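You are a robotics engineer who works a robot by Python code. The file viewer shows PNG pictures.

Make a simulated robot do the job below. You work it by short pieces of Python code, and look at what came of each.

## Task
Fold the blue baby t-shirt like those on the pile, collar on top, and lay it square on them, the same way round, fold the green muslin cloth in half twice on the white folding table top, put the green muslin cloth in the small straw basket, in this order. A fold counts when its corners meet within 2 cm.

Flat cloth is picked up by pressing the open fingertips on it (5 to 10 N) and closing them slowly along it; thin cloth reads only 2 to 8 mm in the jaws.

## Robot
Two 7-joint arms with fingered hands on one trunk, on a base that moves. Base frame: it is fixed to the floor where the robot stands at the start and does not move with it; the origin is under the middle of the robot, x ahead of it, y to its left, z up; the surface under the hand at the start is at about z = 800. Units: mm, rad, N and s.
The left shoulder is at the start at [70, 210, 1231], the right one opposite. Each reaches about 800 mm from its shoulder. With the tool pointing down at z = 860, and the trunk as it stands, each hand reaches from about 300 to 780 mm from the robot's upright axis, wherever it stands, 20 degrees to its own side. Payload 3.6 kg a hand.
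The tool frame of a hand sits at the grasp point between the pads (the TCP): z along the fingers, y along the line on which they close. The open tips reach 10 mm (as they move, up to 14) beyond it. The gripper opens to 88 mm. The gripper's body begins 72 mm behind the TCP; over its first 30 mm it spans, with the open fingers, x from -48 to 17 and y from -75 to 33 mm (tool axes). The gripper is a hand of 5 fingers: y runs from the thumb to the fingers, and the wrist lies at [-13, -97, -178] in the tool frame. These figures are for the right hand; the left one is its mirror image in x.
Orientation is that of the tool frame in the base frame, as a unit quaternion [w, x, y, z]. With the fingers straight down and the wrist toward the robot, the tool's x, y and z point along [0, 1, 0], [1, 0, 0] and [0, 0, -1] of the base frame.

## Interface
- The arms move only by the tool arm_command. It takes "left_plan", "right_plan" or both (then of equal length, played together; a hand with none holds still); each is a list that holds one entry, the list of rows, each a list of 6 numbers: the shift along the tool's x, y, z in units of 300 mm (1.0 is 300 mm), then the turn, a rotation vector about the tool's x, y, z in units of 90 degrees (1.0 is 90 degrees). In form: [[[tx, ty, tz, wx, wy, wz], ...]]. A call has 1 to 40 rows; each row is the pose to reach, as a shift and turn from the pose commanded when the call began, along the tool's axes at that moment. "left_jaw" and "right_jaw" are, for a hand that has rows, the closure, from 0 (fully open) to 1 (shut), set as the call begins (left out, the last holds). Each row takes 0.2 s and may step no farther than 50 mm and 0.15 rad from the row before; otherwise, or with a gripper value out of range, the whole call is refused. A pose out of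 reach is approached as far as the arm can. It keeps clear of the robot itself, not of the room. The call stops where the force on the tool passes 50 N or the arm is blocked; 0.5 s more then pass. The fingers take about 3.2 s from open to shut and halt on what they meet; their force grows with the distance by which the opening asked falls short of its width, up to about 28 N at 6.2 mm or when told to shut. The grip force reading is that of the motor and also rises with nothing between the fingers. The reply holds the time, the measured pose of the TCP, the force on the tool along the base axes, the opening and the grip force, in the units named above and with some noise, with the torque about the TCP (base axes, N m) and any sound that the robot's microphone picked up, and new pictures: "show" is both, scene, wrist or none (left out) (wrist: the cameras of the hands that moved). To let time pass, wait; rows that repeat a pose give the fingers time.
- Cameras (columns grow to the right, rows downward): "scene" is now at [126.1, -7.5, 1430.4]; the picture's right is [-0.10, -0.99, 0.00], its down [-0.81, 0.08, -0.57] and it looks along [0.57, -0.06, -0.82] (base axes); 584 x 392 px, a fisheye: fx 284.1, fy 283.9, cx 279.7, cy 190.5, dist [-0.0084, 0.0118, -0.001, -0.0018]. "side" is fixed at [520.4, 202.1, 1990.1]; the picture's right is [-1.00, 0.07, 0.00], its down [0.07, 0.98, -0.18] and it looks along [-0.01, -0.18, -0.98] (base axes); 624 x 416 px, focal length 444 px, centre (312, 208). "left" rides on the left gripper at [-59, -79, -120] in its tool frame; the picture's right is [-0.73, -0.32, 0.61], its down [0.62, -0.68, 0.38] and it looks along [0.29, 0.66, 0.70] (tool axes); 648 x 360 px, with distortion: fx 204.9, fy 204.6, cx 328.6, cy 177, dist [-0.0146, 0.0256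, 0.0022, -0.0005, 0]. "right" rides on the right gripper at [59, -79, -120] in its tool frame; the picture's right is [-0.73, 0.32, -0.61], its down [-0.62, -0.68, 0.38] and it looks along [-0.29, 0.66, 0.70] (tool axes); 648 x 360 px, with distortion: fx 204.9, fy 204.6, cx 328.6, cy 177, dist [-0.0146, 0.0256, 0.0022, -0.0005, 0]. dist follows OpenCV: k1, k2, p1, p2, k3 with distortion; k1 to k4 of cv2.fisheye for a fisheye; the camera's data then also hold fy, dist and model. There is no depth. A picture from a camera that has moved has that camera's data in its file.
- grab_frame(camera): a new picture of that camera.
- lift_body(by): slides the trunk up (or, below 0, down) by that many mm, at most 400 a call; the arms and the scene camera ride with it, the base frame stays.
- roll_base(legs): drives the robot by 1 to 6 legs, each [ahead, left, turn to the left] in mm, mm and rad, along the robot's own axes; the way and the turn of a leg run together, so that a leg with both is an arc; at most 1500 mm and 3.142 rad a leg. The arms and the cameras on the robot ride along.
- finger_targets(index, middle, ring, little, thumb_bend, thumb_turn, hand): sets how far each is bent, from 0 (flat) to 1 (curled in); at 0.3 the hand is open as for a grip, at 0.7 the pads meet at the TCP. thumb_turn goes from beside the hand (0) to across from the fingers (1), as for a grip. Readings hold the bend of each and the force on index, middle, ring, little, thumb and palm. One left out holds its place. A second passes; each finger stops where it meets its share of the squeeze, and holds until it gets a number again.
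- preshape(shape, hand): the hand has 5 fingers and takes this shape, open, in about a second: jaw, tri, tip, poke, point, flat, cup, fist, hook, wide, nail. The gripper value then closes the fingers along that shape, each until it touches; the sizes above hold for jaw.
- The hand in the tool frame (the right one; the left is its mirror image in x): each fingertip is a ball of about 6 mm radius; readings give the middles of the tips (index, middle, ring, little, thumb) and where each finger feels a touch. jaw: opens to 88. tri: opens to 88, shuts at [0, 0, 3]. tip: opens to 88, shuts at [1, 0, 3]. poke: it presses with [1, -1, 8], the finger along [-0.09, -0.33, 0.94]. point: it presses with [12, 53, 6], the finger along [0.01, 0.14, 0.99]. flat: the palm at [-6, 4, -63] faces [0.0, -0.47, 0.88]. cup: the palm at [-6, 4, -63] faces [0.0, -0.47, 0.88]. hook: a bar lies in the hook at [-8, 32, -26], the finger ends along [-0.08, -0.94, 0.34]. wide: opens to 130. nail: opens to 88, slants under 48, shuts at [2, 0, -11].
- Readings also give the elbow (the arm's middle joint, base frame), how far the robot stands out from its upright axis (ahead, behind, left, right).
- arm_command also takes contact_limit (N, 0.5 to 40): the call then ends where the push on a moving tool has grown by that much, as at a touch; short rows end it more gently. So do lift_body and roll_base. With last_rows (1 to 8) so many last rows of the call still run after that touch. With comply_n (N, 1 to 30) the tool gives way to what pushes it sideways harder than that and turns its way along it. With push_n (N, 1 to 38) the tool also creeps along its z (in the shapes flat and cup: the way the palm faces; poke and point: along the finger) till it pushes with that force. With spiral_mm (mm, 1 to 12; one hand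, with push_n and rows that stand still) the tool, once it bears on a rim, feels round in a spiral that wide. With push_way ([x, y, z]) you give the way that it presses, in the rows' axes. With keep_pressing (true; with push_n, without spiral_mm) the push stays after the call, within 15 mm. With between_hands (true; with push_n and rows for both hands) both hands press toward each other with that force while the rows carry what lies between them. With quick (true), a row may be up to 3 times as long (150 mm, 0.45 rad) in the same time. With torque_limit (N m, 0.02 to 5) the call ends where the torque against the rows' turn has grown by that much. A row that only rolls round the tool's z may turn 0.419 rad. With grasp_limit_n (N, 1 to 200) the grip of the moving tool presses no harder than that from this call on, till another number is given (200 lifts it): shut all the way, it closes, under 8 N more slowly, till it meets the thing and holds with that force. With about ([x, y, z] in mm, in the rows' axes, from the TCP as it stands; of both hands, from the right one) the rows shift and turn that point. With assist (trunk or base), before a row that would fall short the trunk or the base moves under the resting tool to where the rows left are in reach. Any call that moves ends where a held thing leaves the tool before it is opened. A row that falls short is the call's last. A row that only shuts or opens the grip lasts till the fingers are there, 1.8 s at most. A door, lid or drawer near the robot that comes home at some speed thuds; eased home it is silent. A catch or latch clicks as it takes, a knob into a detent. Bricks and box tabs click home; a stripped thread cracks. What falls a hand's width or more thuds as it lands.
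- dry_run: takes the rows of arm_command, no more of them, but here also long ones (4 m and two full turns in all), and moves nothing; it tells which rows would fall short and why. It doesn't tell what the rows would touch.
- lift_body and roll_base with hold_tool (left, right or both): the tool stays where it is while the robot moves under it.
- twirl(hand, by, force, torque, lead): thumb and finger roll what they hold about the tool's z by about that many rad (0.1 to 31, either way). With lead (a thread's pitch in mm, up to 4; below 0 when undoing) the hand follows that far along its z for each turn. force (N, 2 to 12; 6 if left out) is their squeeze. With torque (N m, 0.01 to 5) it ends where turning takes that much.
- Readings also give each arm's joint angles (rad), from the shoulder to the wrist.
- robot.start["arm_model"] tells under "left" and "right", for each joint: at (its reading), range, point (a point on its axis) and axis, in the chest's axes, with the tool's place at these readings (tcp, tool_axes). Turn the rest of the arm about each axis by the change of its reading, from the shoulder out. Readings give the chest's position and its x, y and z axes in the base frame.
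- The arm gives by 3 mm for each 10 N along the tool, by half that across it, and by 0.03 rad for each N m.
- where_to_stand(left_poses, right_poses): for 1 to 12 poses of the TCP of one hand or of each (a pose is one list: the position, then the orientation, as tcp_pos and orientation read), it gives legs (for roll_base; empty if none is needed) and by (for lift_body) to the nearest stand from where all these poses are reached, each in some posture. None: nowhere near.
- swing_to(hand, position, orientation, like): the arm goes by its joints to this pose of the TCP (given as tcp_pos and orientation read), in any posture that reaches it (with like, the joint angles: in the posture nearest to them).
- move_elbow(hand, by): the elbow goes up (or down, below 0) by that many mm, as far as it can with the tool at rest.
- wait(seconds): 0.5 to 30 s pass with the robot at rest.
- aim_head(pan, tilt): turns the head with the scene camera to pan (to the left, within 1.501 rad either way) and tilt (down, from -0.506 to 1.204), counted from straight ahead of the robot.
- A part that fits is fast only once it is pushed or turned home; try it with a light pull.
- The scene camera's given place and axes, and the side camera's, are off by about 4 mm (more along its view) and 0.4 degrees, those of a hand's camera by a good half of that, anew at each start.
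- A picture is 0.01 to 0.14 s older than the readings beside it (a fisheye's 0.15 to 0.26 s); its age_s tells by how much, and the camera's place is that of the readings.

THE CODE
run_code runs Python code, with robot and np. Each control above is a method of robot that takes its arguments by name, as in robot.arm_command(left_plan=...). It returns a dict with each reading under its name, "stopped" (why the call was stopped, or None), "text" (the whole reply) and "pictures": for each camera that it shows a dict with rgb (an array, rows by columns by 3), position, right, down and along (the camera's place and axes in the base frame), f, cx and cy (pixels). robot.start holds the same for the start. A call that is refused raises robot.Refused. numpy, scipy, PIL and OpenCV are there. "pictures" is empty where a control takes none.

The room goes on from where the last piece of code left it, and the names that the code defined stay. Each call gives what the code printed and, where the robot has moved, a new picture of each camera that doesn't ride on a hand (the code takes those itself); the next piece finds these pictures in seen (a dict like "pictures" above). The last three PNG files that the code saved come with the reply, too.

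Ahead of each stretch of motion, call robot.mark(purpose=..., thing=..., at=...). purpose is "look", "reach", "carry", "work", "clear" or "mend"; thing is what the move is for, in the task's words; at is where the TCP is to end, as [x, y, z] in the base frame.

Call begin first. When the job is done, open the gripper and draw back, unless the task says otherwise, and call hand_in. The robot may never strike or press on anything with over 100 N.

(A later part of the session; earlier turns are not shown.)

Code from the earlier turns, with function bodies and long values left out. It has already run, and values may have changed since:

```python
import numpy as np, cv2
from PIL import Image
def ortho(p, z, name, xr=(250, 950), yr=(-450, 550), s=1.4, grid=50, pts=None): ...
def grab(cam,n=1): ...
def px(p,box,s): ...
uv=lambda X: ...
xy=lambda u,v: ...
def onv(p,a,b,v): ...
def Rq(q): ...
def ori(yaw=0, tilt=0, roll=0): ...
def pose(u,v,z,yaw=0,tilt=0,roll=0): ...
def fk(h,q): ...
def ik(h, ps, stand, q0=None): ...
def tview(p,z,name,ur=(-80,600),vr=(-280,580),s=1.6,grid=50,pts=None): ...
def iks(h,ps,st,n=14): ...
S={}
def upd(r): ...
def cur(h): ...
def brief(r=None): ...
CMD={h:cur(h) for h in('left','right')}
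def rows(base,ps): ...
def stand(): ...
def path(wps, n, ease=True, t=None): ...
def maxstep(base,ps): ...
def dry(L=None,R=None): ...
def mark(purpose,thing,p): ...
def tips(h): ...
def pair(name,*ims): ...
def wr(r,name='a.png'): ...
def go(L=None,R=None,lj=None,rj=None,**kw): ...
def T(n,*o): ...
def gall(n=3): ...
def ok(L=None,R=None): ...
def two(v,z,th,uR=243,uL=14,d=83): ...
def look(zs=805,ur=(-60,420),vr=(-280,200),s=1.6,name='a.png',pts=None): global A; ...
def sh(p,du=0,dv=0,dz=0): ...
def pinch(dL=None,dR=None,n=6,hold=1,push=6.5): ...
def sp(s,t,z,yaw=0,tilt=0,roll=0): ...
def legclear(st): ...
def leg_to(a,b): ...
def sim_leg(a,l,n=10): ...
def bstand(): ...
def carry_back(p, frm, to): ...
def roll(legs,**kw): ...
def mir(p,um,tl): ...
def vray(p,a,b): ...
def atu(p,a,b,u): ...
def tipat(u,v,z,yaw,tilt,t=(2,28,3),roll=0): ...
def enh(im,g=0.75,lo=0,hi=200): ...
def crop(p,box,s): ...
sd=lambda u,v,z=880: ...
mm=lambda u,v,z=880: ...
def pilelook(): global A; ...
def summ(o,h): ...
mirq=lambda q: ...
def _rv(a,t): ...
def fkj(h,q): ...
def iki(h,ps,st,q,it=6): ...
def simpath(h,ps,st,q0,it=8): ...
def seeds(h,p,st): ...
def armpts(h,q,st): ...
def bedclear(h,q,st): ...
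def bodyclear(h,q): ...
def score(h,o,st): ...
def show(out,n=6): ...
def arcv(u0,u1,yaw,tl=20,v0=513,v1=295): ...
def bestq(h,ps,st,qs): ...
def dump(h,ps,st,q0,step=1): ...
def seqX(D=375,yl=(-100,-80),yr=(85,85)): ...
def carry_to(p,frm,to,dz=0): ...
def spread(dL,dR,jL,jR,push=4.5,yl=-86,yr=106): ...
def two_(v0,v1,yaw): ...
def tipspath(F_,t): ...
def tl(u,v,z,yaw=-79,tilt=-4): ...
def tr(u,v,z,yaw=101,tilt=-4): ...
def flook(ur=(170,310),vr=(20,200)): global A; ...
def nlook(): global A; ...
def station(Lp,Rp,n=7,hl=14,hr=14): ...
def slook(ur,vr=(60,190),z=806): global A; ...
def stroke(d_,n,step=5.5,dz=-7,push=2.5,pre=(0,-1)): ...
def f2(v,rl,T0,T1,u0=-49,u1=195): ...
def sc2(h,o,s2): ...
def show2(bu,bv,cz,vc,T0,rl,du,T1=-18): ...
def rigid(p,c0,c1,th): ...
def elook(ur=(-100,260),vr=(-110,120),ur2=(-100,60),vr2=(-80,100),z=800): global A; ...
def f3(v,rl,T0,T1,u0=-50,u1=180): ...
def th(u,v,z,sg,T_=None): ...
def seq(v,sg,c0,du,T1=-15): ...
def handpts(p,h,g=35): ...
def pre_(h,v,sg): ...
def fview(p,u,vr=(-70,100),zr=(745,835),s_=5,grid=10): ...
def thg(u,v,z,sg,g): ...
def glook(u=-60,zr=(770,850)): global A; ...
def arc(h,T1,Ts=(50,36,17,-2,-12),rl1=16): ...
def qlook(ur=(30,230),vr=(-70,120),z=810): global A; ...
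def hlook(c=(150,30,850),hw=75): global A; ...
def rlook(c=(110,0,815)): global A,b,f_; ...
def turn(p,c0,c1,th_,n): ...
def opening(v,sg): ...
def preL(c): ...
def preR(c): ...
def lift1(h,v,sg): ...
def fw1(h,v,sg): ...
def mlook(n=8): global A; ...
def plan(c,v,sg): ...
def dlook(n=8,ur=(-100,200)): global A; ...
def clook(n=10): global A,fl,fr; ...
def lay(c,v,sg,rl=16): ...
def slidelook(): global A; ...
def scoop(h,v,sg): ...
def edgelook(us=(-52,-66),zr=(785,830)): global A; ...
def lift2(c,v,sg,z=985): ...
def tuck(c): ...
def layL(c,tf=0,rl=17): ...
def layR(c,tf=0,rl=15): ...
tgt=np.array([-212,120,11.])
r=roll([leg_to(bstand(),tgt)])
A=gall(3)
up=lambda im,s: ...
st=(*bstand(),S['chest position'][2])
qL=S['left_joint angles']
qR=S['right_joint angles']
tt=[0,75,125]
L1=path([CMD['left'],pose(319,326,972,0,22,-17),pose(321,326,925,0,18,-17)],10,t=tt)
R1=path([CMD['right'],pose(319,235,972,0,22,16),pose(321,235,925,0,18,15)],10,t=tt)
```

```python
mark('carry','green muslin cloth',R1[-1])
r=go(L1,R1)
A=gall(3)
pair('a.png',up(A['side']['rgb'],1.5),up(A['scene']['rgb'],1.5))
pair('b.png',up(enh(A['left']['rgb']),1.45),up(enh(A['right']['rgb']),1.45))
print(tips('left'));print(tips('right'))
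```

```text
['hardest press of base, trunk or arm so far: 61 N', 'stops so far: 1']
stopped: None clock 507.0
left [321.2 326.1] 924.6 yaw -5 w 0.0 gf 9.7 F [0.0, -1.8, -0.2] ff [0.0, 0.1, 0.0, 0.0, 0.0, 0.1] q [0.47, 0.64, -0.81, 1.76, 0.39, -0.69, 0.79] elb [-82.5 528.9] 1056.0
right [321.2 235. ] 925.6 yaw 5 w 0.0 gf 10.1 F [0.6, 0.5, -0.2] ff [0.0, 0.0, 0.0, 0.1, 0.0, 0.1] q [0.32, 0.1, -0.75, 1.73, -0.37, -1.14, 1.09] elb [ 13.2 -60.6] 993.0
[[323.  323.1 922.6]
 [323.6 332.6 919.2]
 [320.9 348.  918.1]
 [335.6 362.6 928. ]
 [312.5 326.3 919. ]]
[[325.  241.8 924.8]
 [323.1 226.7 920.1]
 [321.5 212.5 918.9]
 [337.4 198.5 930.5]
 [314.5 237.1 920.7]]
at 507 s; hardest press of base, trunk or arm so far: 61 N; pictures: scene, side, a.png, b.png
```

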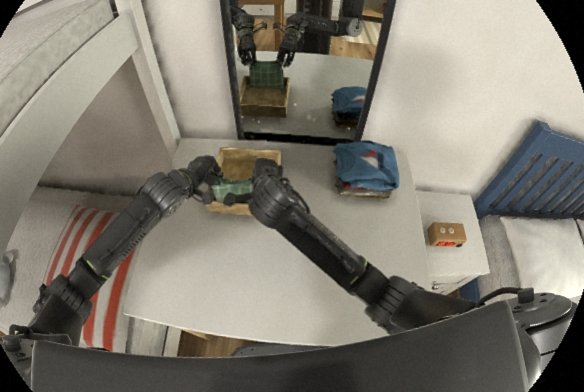

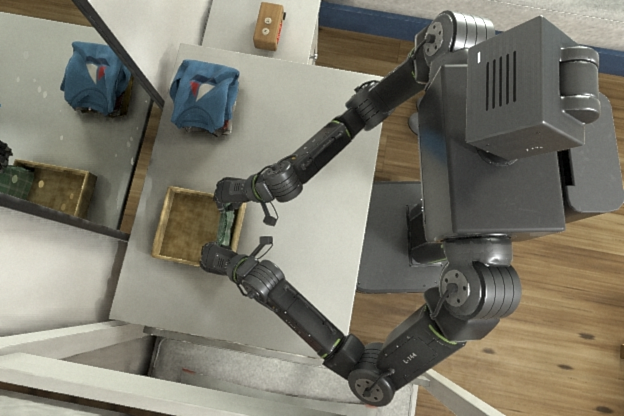

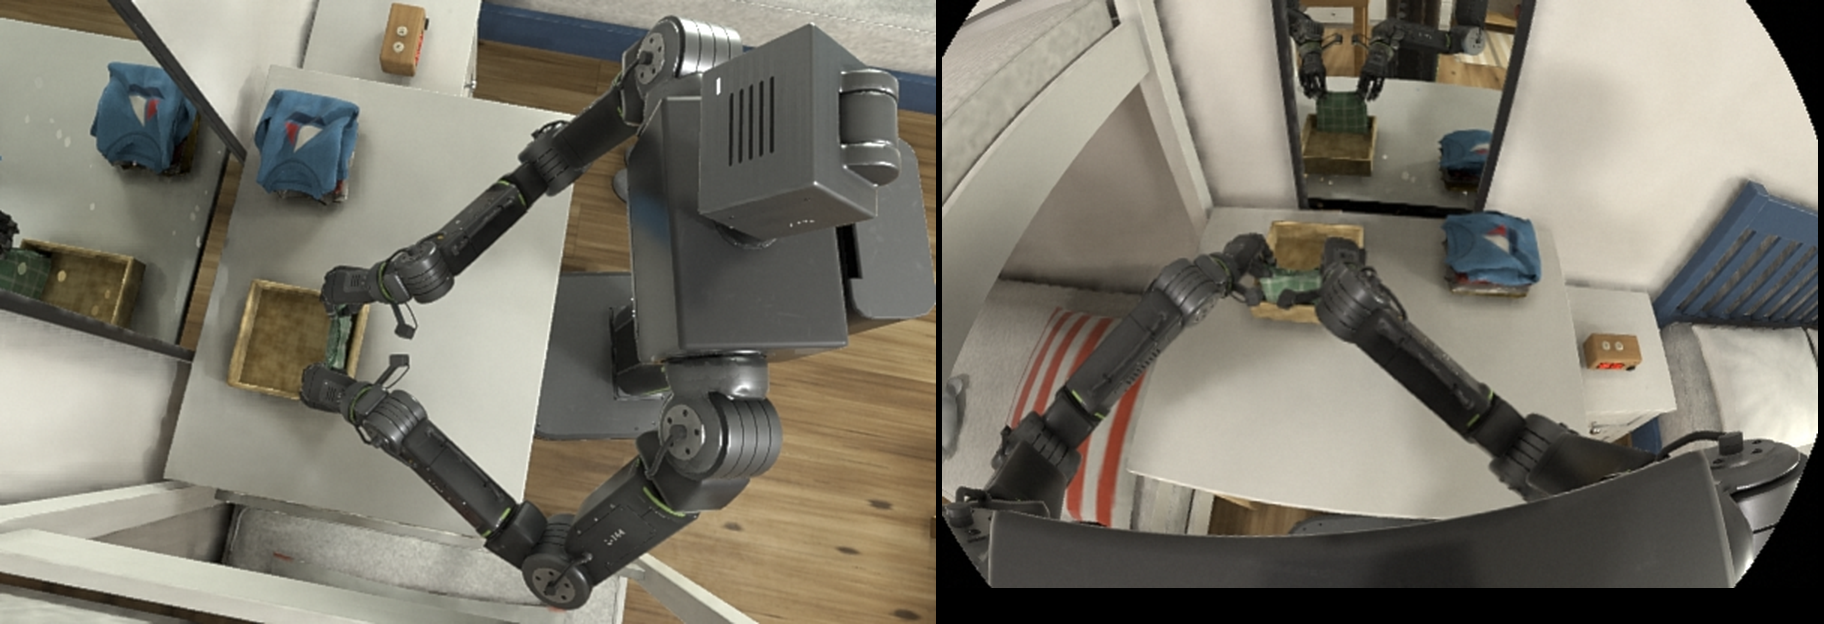

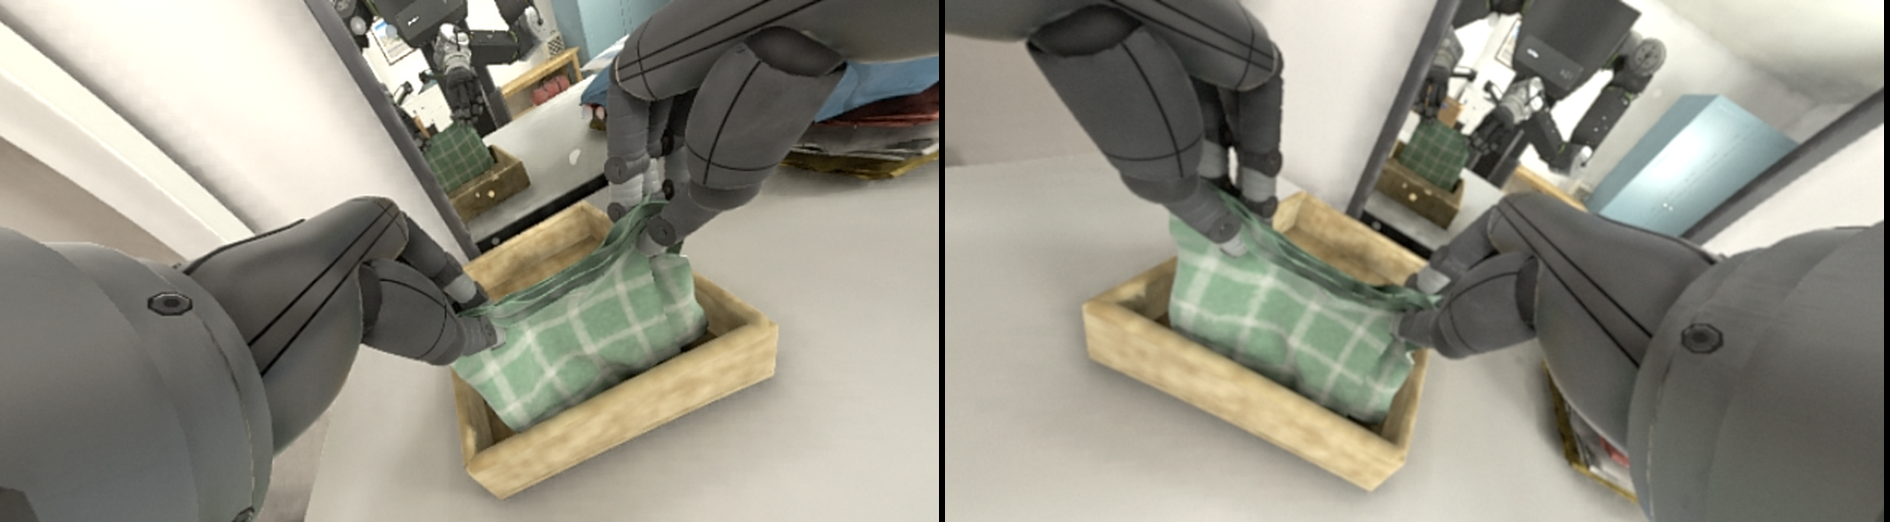

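```python
pair('a.png',crop(A['left'],(290,110,560,350),3) if False else up(enh(A['left']['rgb'][110:350,290:560]),3.4),up(enh(A['right']['rgb'][110:350,90:360]),3.4))
pair('b.png',up(enh(A['scene']['rgb'][40:130,220:310]),8),up(enh(A['side']['rgb'][170:290,0:260]),4))
tt=[0,30,68,100]
L2=path([CMD['left'],pose(348,320,912,0,12,-17),pose(386,308,886,0,5,-17),pose(412,299,858,0,-2,-17)],10,t=tt)
R2=path([CMD['right'],pose(346,229,914,0,12,15),pose(383,217,892,0,5,15),pose(406,209,872,0,-2,15)],10,t=tt)
for a,b in zip(L2,R2): print(np.round([*uv(a[0]),a[0][2]],0),np.round([*uv(b[0]),b[0][2]],0),round(np.linalg.norm(a[0]-b[0]),1))
qL=S['left_joint angles']; qR=S['right_joint angles']; st=(*bstand(),S['chest position'][2])
for h,ps,q in(('left',L2,qL),('right',R2,qR)):
    o=simpath(h,ps,st,q); print(h,summ(o,h),score(h,o,st))
```

```text
[326. 325. 923.] [326. 234. 923.] 91.0
[334. 323. 919.] [333. 232. 920.] 91.0
[344. 321. 914.] [342. 230. 916.] 91.0
[355. 318. 908.] [353. 227. 910.] 91.1
[368. 314. 899.] [366. 223. 903.] 91.2
[381. 310. 890.] [378. 219. 895.] 91.3
[392. 306. 881.] [388. 215. 888.] 91.2
[401. 303. 872.] [396. 212. 881.] 91.2
[407. 301. 864.] [402. 210. 876.] 91.2
[412. 299. 858.] [406. 209. 872.] 91.3
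left err 0 marg 0.63(j2) elb v 427..523 z 1061..1097 u -75..44 (np.float64(0.27468278414631714), np.float64(54.936556829263424), np.float64(139.3897927749623))
right err 0 marg 0.28(j6) elb v -57..-34 z 997..1043 u 18..88 (np.float64(0.27521451942801844), np.float64(365.66102585589107), np.float64(69.48103298681215))
at 507 s; hardest press of base, trunk or arm so far: 61 N; pictures: a.png, b.png
```

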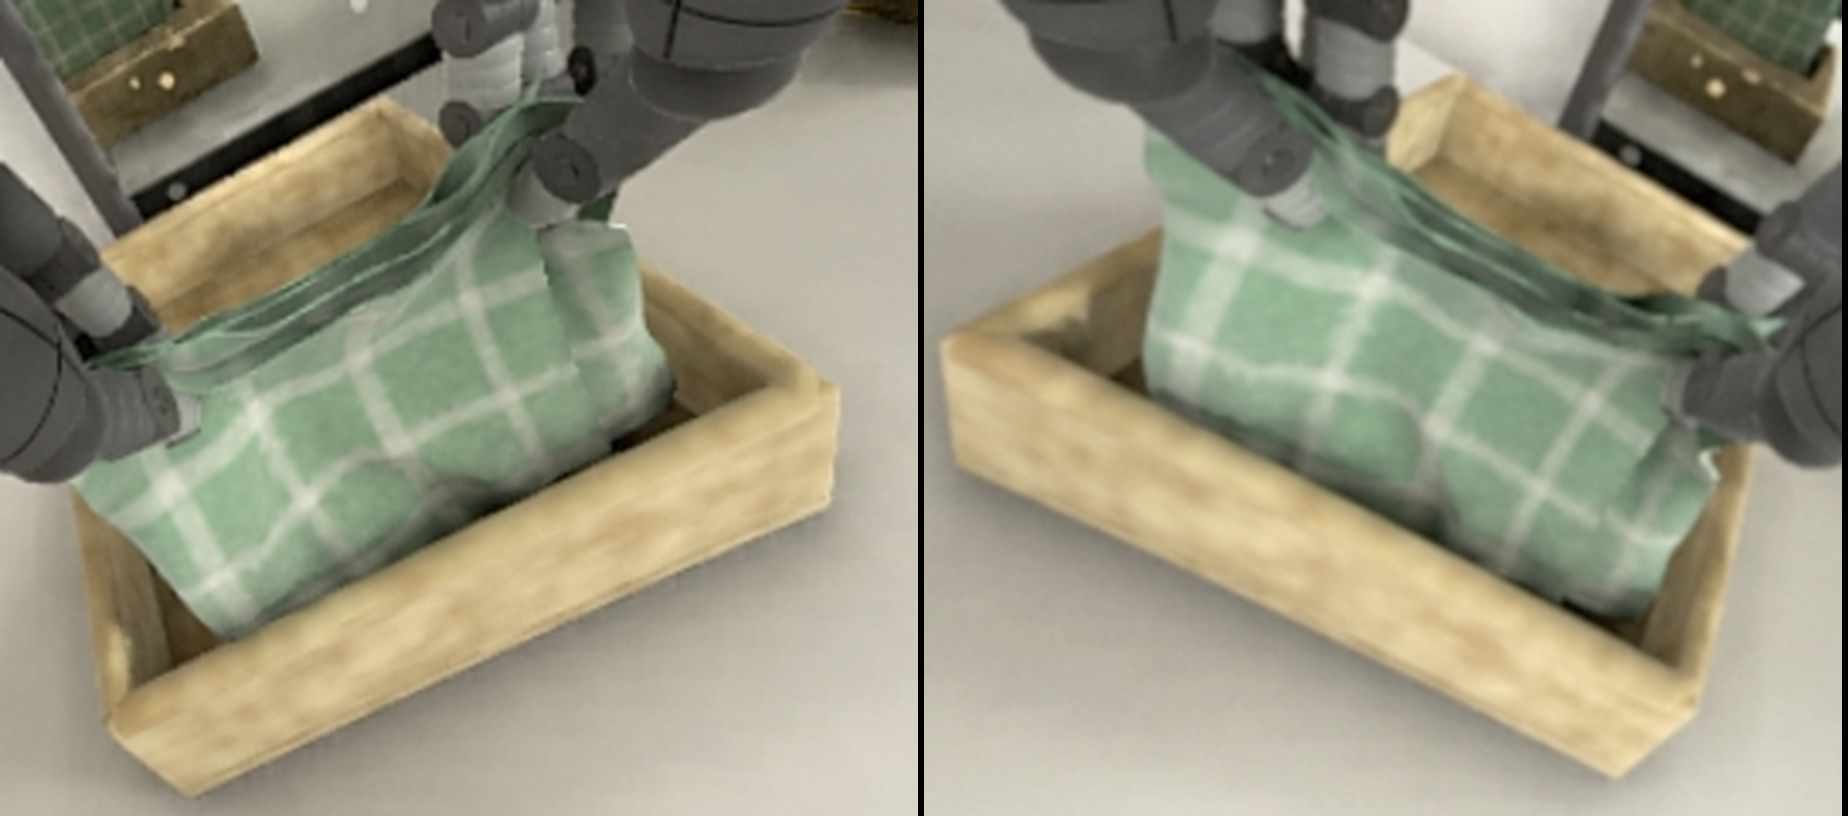

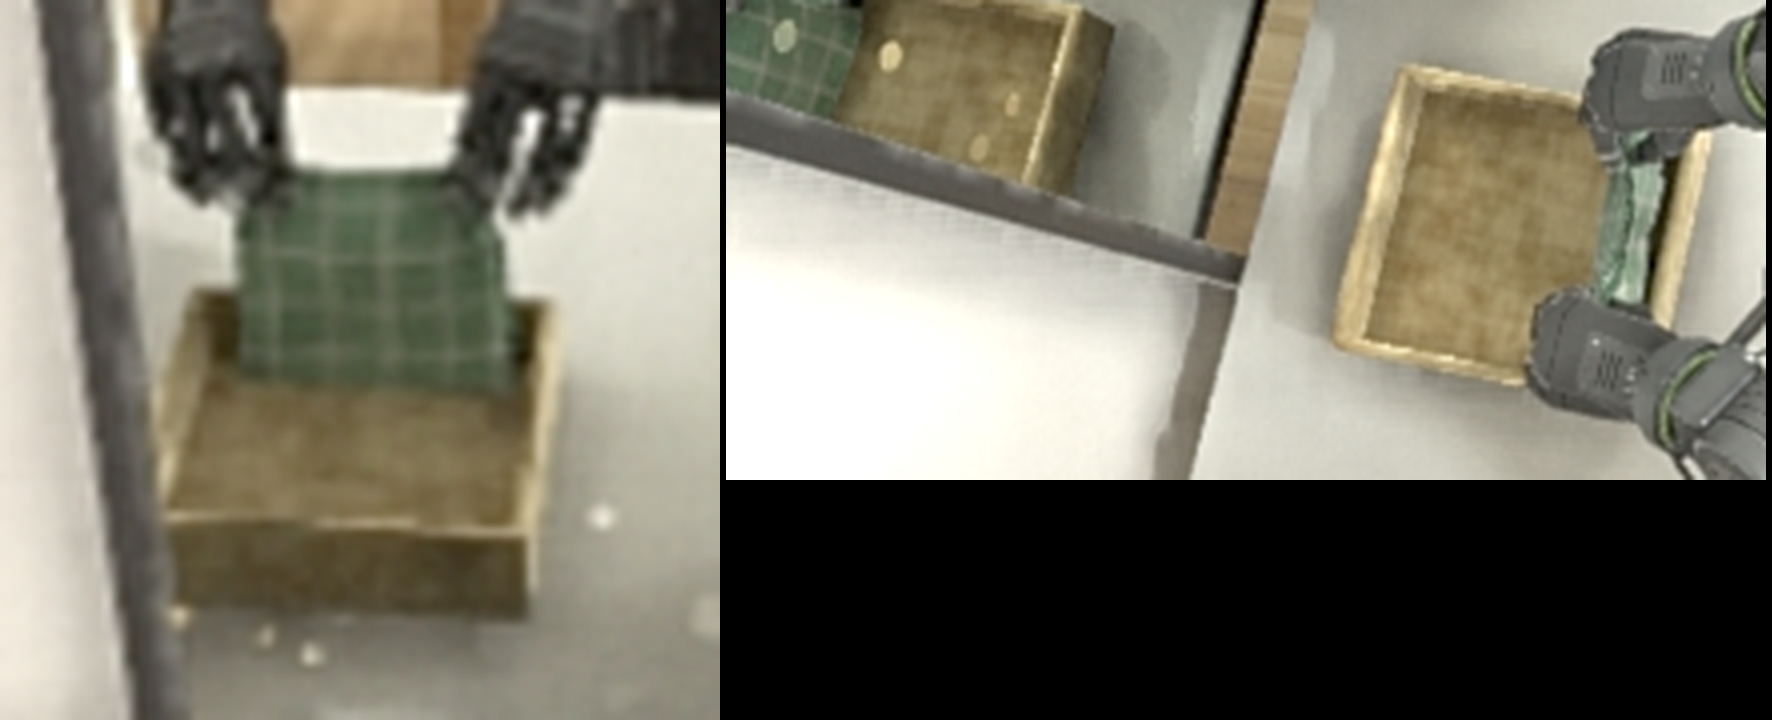

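```python
mark('carry','green muslin cloth',R2[-1])
L2a=L2[:7];R2a=R2[:7]
if ok(L2a,R2a): r=go(L2a,R2a)
A=gall(3)
pair('a.png',up(enh(A['left']['rgb'][110:350,290:560]),3.4),up(enh(A['right']['rgb'][110:350,90:360]),3.4))
pair('b.png',up(enh(A['scene']['rgb'][40:130,220:310]),8),up(enh(A['side']['rgb'][170:290,0:260]),4))
print(tips('left'));print(tips('right'))
```

```text
['hardest press of base, trunk or arm so far: 61 N', 'stops so far: 1']
stopped: None clock 509.1
left [391.4 305.6] 881.1 yaw -1 w 0.0 gf 9.9 F [-0.7, -1.0, 0.3] ff [0.0, 0.0, 0.0, 0.1, 0.1, 0.1] q [0.77, 0.39, -0.97, 1.23, 0.72, -0.75, 0.58] elb [ 10.7 473.9] 1079.0
right [388.  214.7] 888.4 yaw 1 w 0.0 gf 10.2 F [1.6, 1.2, 0.1] ff [0.0, 0.1, 0.0, 0.0, 0.0, 0.1] q [0.55, 0.12, -0.69, 1.38, 0.02, -1.1, 0.99] elb [ 75.5 -54.2] 1028.0
[[392.6 302.7 878.7]
 [392.5 312.1 875.3]
 [389.6 327.5 874.9]
 [406.4 342.  880.9]
 [381.6 305.8 877.8]]
[[391.6 221.6 886.6]
 [388.5 206.5 882.7]
 [386.5 192.3 882. ]
 [404.7 178.2 889.3]
 [380.3 216.9 885.3]]
at 509 s; hardest press of base, trunk or arm so far: 61 N; pictures: scene, side, a.png, b.png
```

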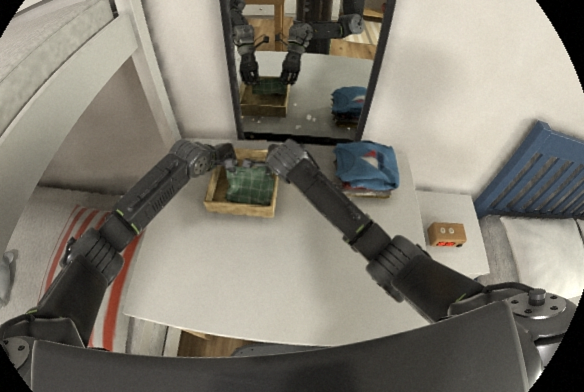

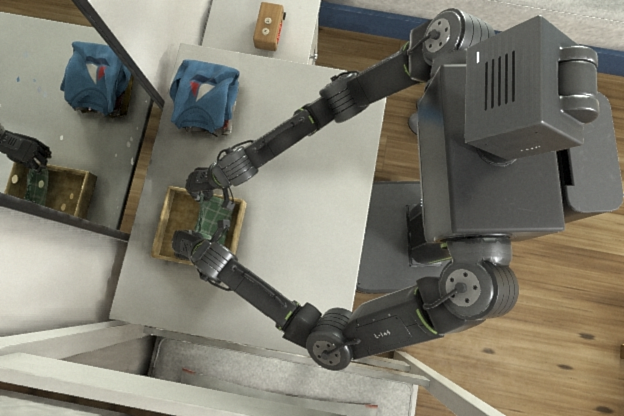

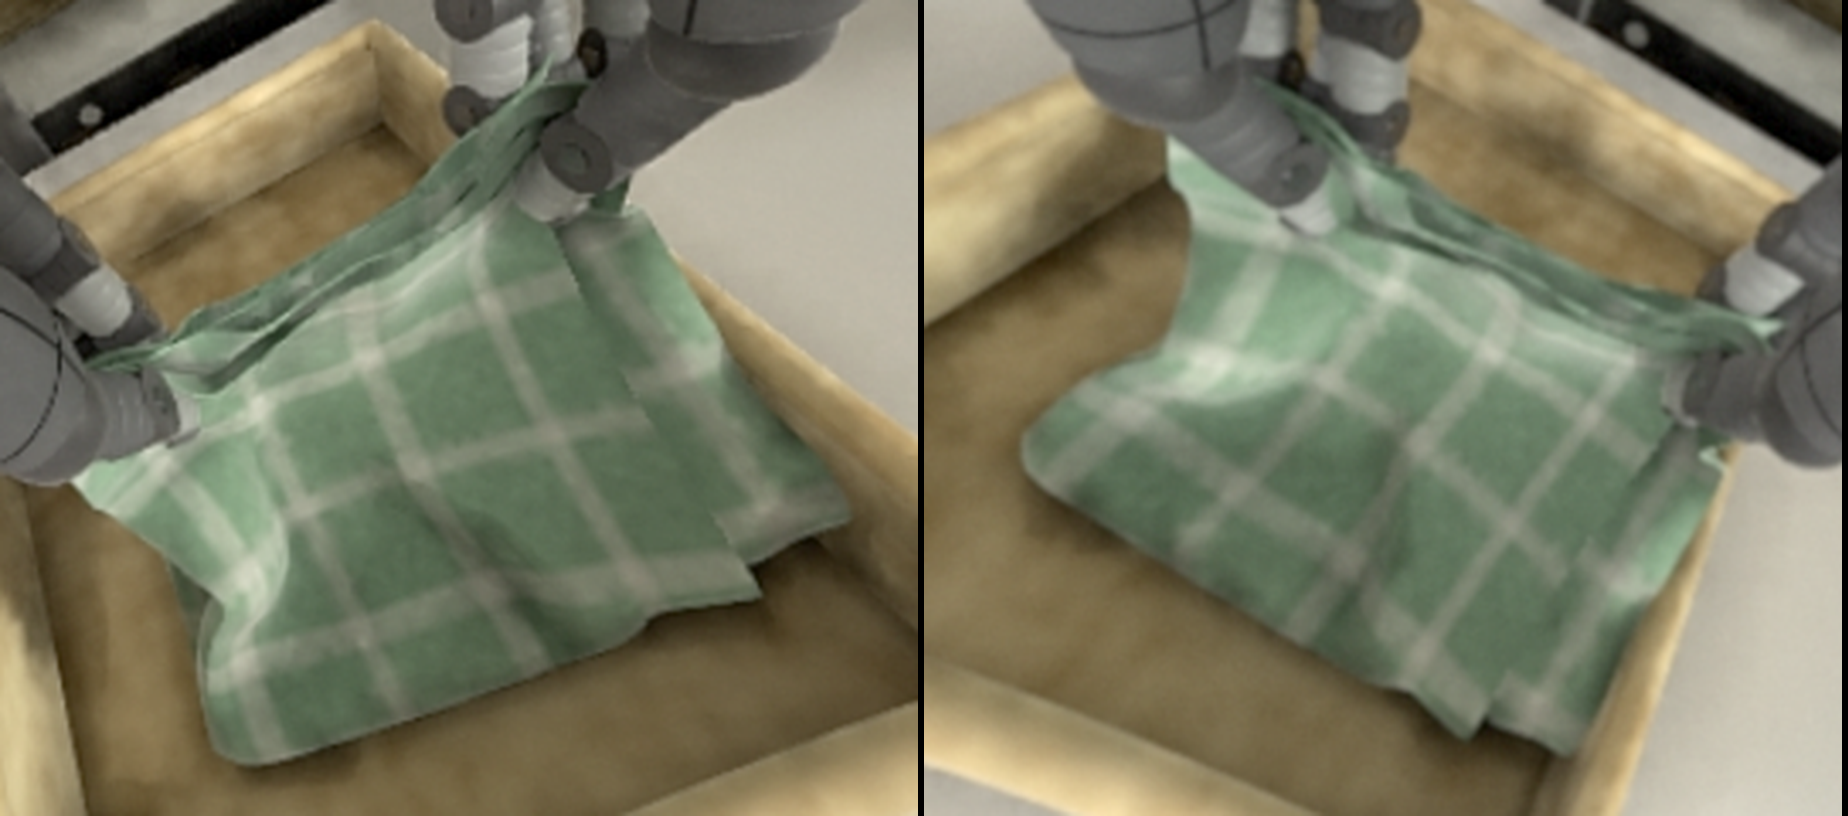

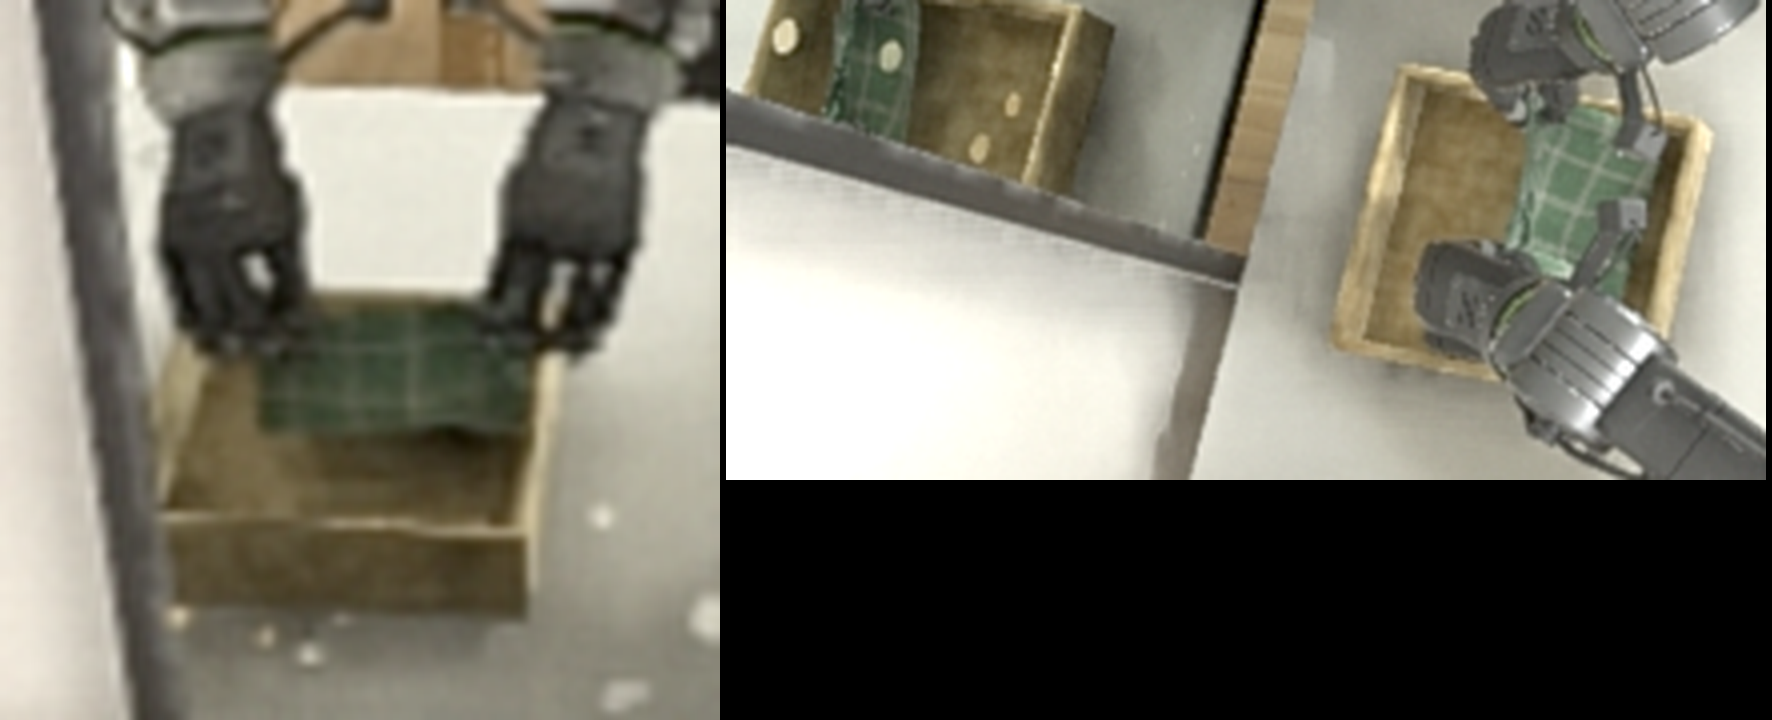

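```python
l=px(A['left'],(290,110),3.4); r_=px(A['right'],(90,110),3.4)
np.set_printoptions(precision=1,suppress=True)
T('spineL',l(232,762),r_(98,455))
T('l4 spineR',l(760,597),r_(548,740))
T('lip spineR',l(850,520),r_(648,755))
T('P3',l(632,205),r_(784,453))
T('lip mid',l(722,345),r_(726,595))
T('l4 mid',l(630,378),r_(655,545))
T('cross',l(550,428),r_(592,522))
pair('a.png',up(enh(A['left']['rgb'][115:215,420:520]),9),up(enh(A['right']['rgb'][180:280,260:360]),9))
```

```text
spineL [332.6 336. ] 809.9 [0.3, 0.3]
l4 spineR [319.7 219.3] 812.4 [0.6, 0.6]
lip spineR [324.  198.3] 819.7 [0.5, 0.5]
P3 [371.9 208.4] 880.7 [0.4, 0.4]
lip mid [353. 201.] 847.0 [0.1, 0.1]
l4 mid [353.7 221.2] 852.0 [0.1, 0.1]
cross [357.7 235. ] 833.9 [0.1, 0.1]
at 509 s; hardest press of base, trunk or arm so far: 61 N; pictures: a.png
```

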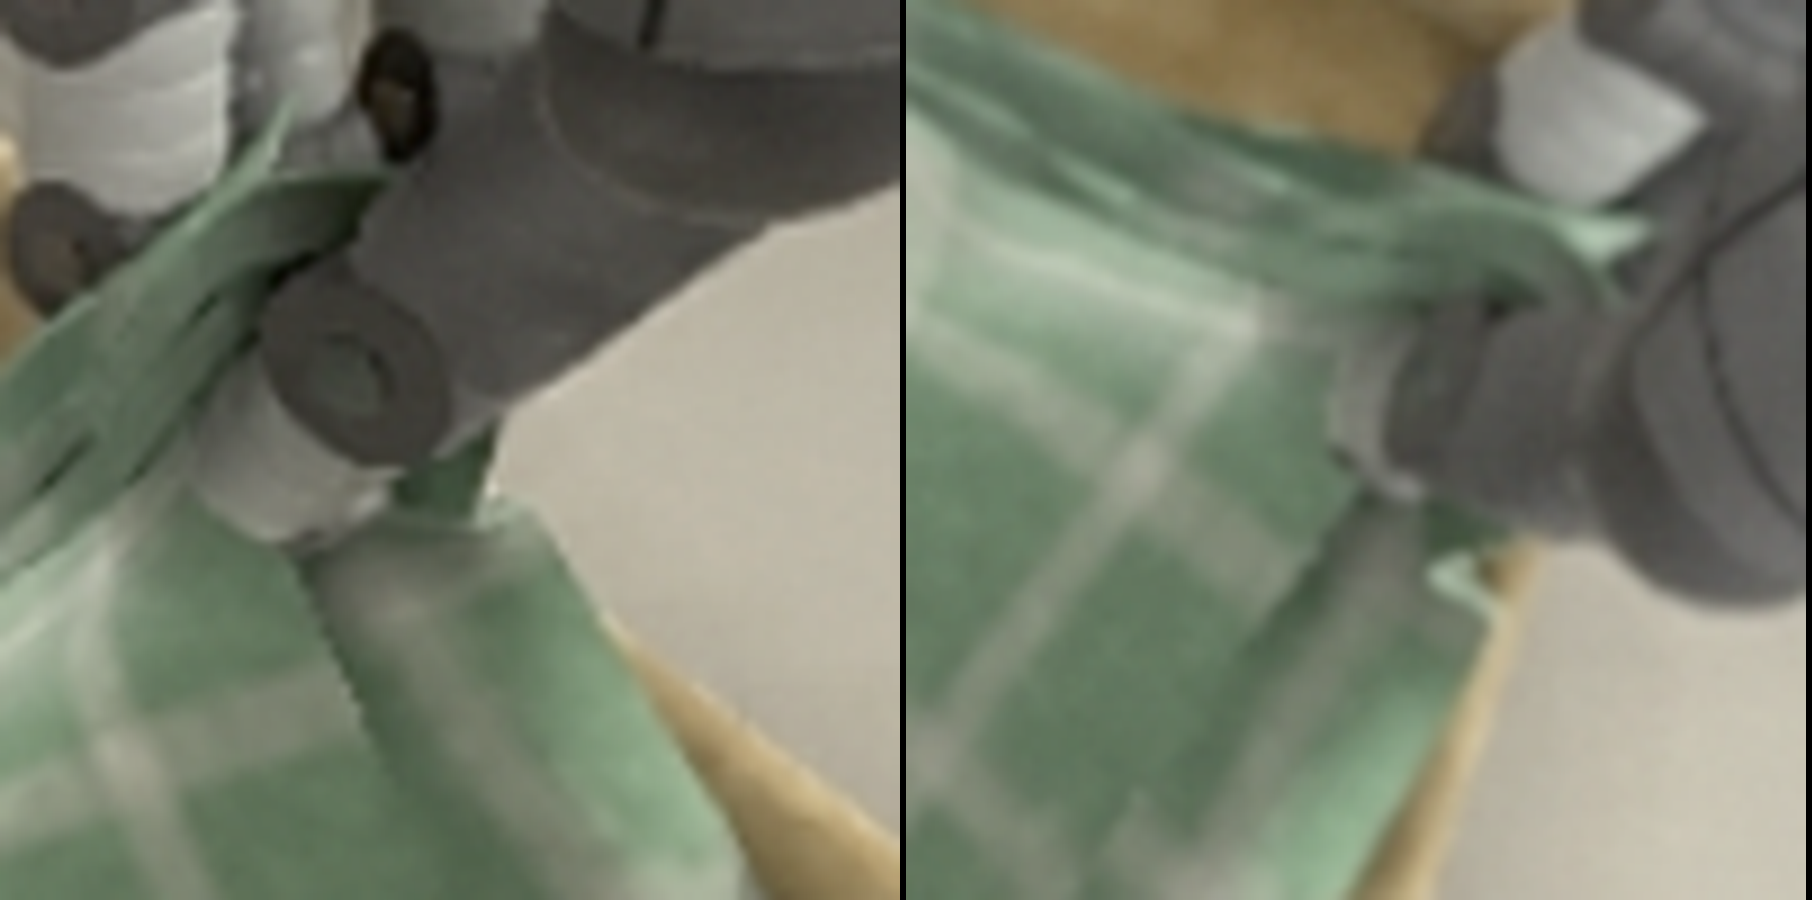

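```python
L3=path([CMD['left'],pose(405,302,868,0,1,-17),pose(416,299,853,0,-2,-17)],4,t=[0,1,2])
R3=path([CMD['right'],pose(399,212,879,0,1,15),pose(409,210,870,0,-2,15)],4,t=[0,1,2])
for a,b in zip(L3,R3): print(np.round([*uv(a[0]),a[0][2]],0),np.round([*uv(b[0]),b[0][2]],0),round(np.linalg.norm(a[0]-b[0]),1))
p,Rr=R3[-1]; print(np.array([[*uv(p+Rr.apply(t)),(p+Rr.apply(t))[2]] for t in S['right_fingertips']]).round(1))
mark('carry','green muslin cloth',R3[-1])
if ok(L3,R3): r=go(L3,R3)
A=gall(3)
pair('a.png',up(enh(A['left']['rgb'][110:350,310:580]),3.4),up(enh(A['right']['rgb'][110:350,90:360]),3.4))
pair('b.png',up(enh(A['scene']['rgb'][40:130,220:310]),8),up(enh(A['side']['rgb'][170:290,0:260]),4))
print(tips('left'));print(tips('right'))
```

```text
[397. 304. 876.] [393. 214. 884.] 91.1
[405. 302. 868.] [399. 212. 879.] 90.9
[412. 300. 859.] [405. 211. 874.] 90.8
[416. 299. 853.] [409. 210. 870.] 90.9
[[412.3 216.8 867.9]
 [408.9 201.7 864.3]
 [406.9 187.6 863.7]
 [425.8 173.5 869.3]
 [401.  212.2 867.6]]
['hardest press of base, trunk or arm so far: 61 N', 'stops so far: 1']
stopped: None clock 510.7
left [416.3 298.7] 853.4 yaw 1 w 0.0 gf 9.9 F [-0.9, -1.5, 0.1] ff [0.0, 0.1, 0.0, 0.0, 0.1, 0.0] q [0.87, 0.23, -0.99, 0.88, 0.87, -0.73, 0.4] elb [ 45.2 431.1] 1093.0
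right [408.9 210. ] 870.4 yaw -1 w 0.0 gf 9.8 F [1.0, 0.3, 0.0] ff [0.0, 0.0, 0.0, 0.0, 0.0, 0.0] q [0.63, 0.08, -0.66, 1.19, 0.14, -1.06, 0.92] elb [ 93.9 -41.3] 1043.0
[[417.3 295.7 850.9]
 [416.8 305.2 847.5]
 [413.8 320.6 847.5]
 [431.  335.2 851.9]
 [406.2 298.9 851.1]]
[[412.3 216.8 868.3]
 [408.8 201.7 864.7]
 [406.8 187.6 864.1]
 [425.6 173.5 869.7]
 [400.9 212.2 868. ]]
at 511 s; hardest press of base, trunk or arm so far: 61 N; pictures: scene, side, a.png, b.png
```

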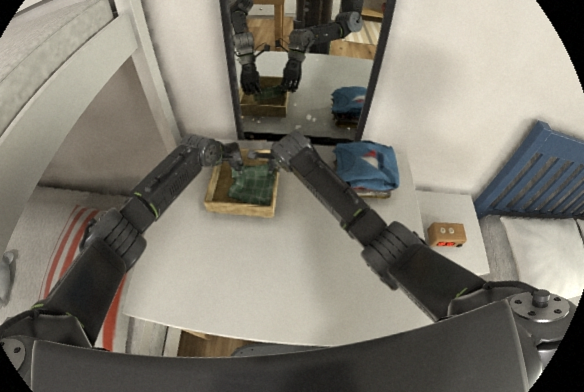

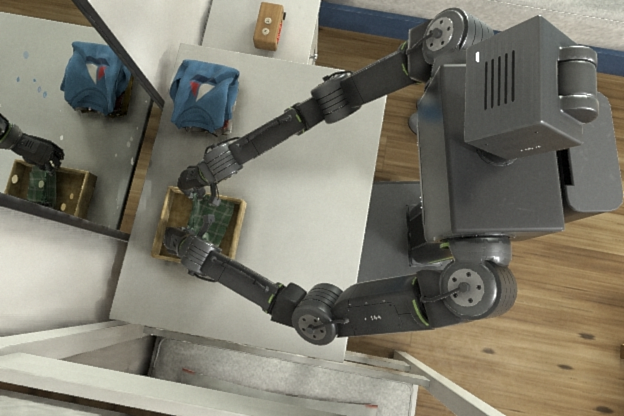

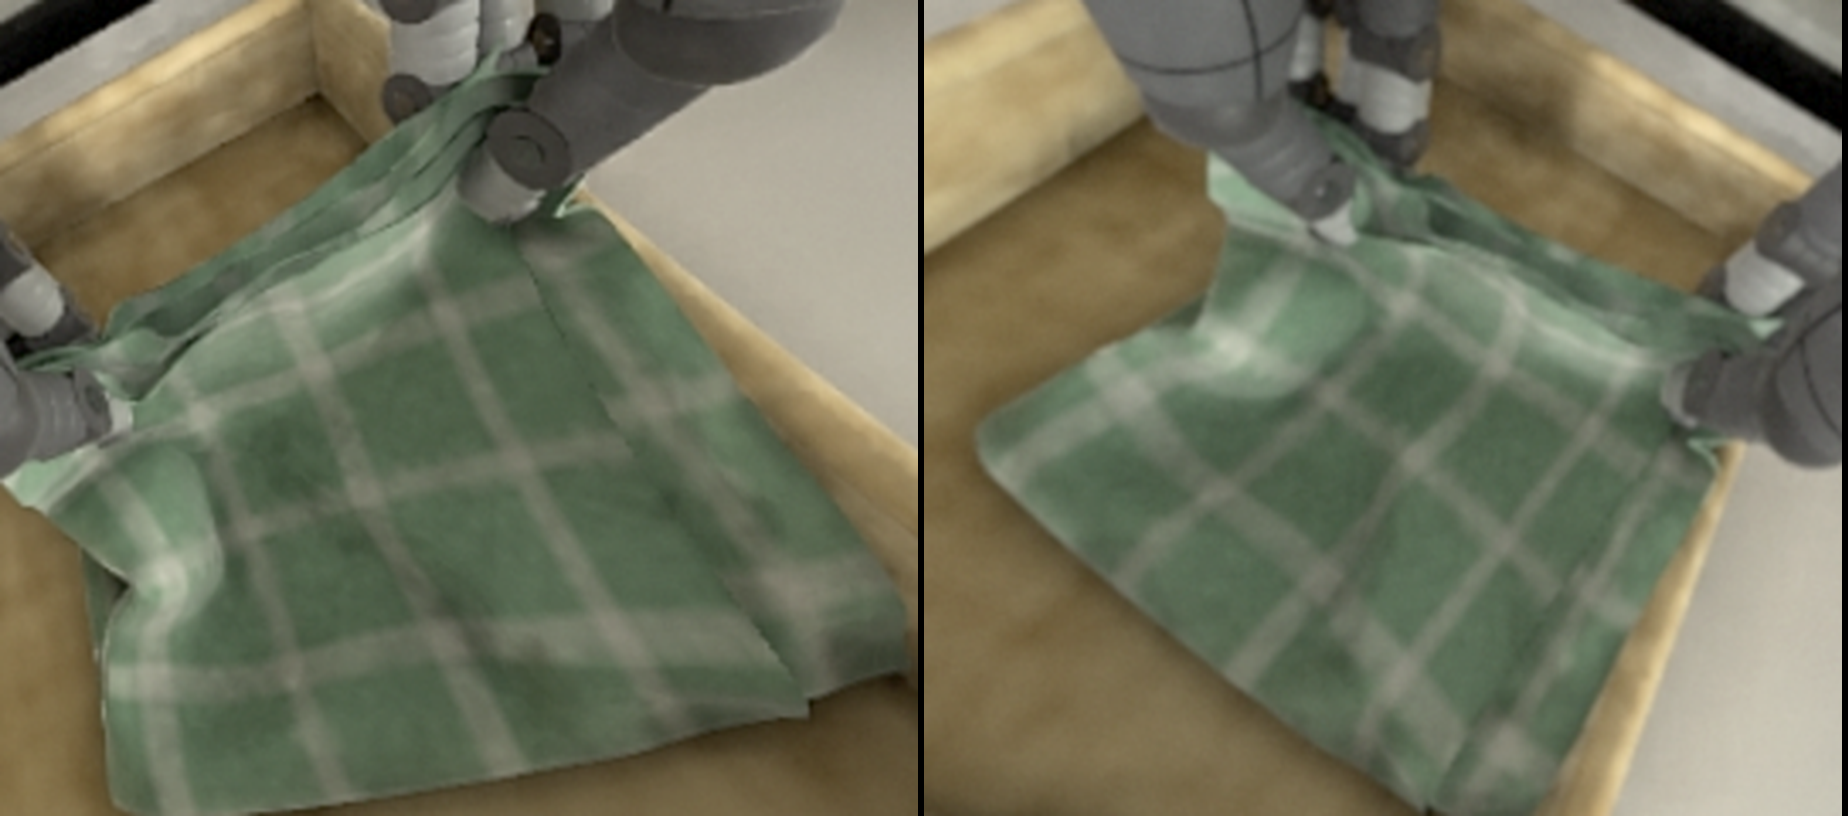

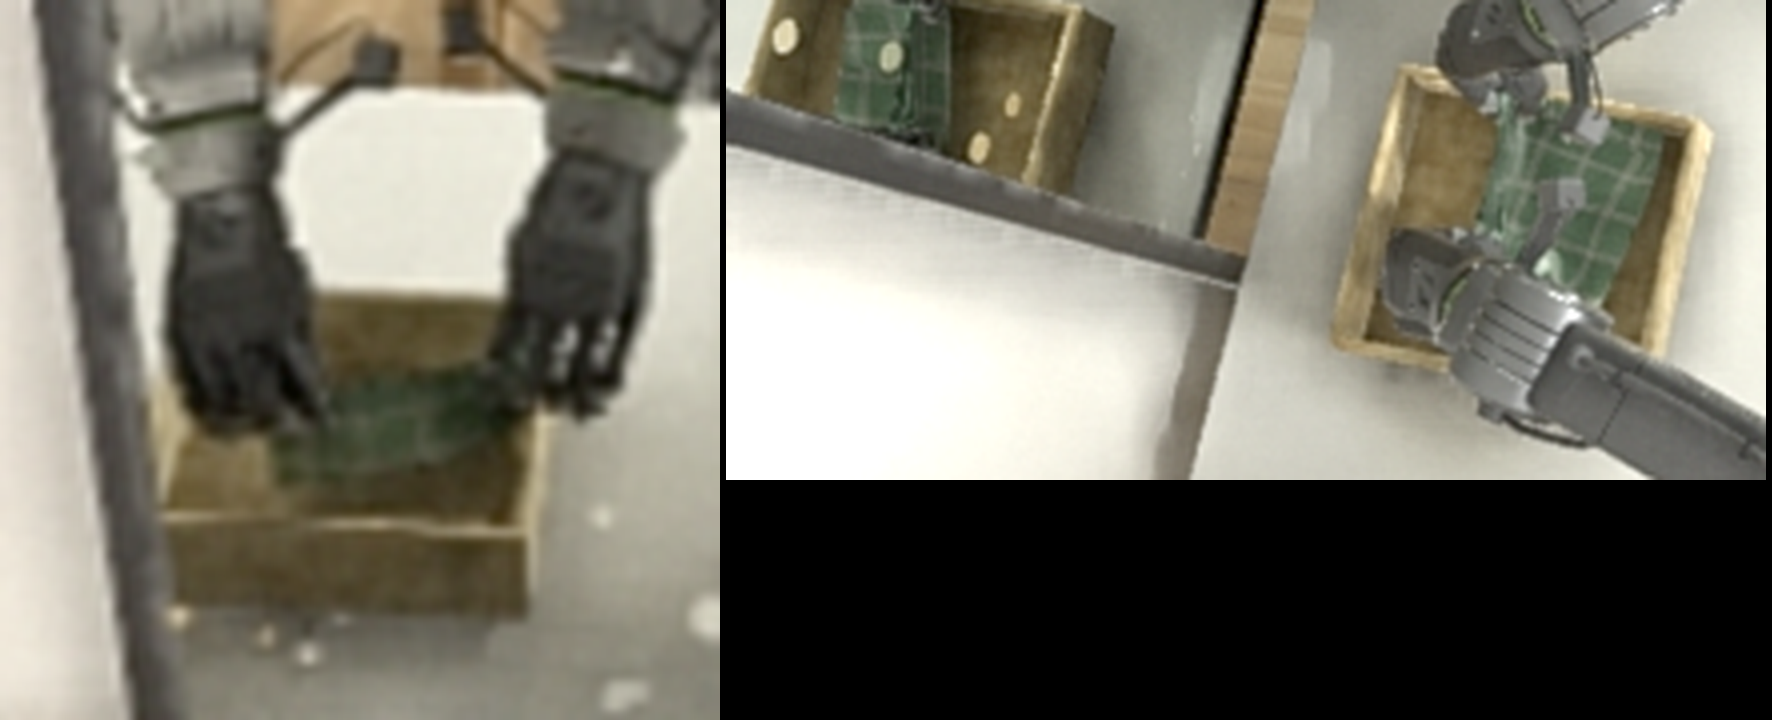

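```python
qL=S['left_joint angles']; qR=S['right_joint angles']; st=(*bstand(),S['chest position'][2]); print(st)
for tf in (-2,3,8):
    L4=path([CMD['left'],pose(420,298,849,0,(tf-2)/2,-17),pose(433,298,836,0,tf,-17)],8,t=[0,1,2])
    o=simpath('left',L4,st,qL); print(tf,summ(o,'left'),score('left',o,st),np.round(o[-1][0],2))
R4=path([CMD['right'],pose(414,210,871,0,-2,15),pose(432,204,893,0,0,17)],8,t=[0,1,2])
o=simpath('right',R4,st,qR); print(summ(o,'right'),score('right',o,st),np.round(o[-1][0],2))
```

```text
(np.float64(-213.2), np.float64(116.3), np.float64(11.140222398454629), 1277.5)
-2 err 0 marg 0.40(j4) elb v 376..419 z 1099..1117 u 48..72 (np.float64(-0.014486166223016295), np.float64(102.49397760799312), np.float64(134.5341626847625)) [ 1.   0.  -0.9  0.4  1.1 -0.6  0.1]
3 err 0 marg 0.52(j2) elb v 397..420 z 1095..1099 u 46..55 (np.float64(0.1658493656604399), np.float64(102.04280226420886), np.float64(130.4259264940174)) [ 0.9  0.1 -1.   0.6  1.  -0.6  0.2]
8 err 0 marg 0.57(j2) elb v 409..423 z 1087..1097 u 39..46 (np.float64(0.2661255883851907), np.float64(101.37896951751489), np.float64(127.63794205289352)) [ 0.8  0.2 -1.   0.7  0.9 -0.5  0.2]
err 0 marg 0.38(j6) elb v -42..-36 z 1049..1058 u 96..106 (0.35, np.float64(392.6943698659945), np.float64(94.87712565055267)) [ 0.7  0.1 -0.6  1.1  0.2 -1.   0.9]
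at 511 s; hardest press of base, trunk or arm so far: 61 N; pictures: none, as the robot has not moved
```

```python
L4=path([CMD['left'],pose(420,298,849,0,0,-17),pose(432,298,836,0,4,-17)],8,t=[0,1,2])
R4=path([CMD['right'],pose(415,210,873,0,-2,15),pose(432,204,896,0,0,17)],8,t=[0,1,2])
mark('carry','green muslin cloth',L4[-1])
if ok(L4,R4): r=go(L4,R4,rj=0.7)
A=gall(3)
pair('a.png',up(enh(A['left']['rgb'][110:360,310:600]),3.2),up(enh(A['right']['rgb'][110:360,90:380]),3.2))
pair('b.png',up(enh(A['scene']['rgb'][40:130,220:310]),8),up(enh(A['side']['rgb'][170:290,0:260]),4))
print(tips('left'));print(tips('right'))
```

```text
['hardest press of base, trunk or arm so far: 61 N', 'stops so far: 1']
stopped: None clock 514.2
left [431.9 297.9] 836.1 yaw -1 w 0.0 gf 10.3 F [-0.6, -1.3, 0.2] ff [0.0, 0.0, 0.0, 0.0, 0.0, 0.0] q [0.85, 0.17, -0.98, 0.76, 0.87, -0.56, 0.31] elb [ 47.2 415. ] 1089.0
right [432.4 203.7] 896.0 yaw -0 w 27.4 gf 0.0 F [1.0, -0.3, 0.3] ff [0.0, 0.0, 0.0, 0.0, 0.1, 0.0] q [0.67, 0.1, -0.63, 1.18, 0.18, -1.04, 0.88] elb [105.1 -44.7] 1052.0
[[433.2 294.9 833.7]
 [433.  304.4 830.3]
 [430.  319.8 830. ]
 [446.7 334.4 836.1]
 [422.1 298.1 832.7]]
[[451.  209.1 894.3]
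 [452.1 195.5 890.9]
 [452.6 182.  888.9]
 [453.1 167.7 895.2]
 [411.9 203.7 894.7]]
at 514 s; hardest press of base, trunk or arm so far: 61 N; pictures: scene, side, a.png, b.png
```

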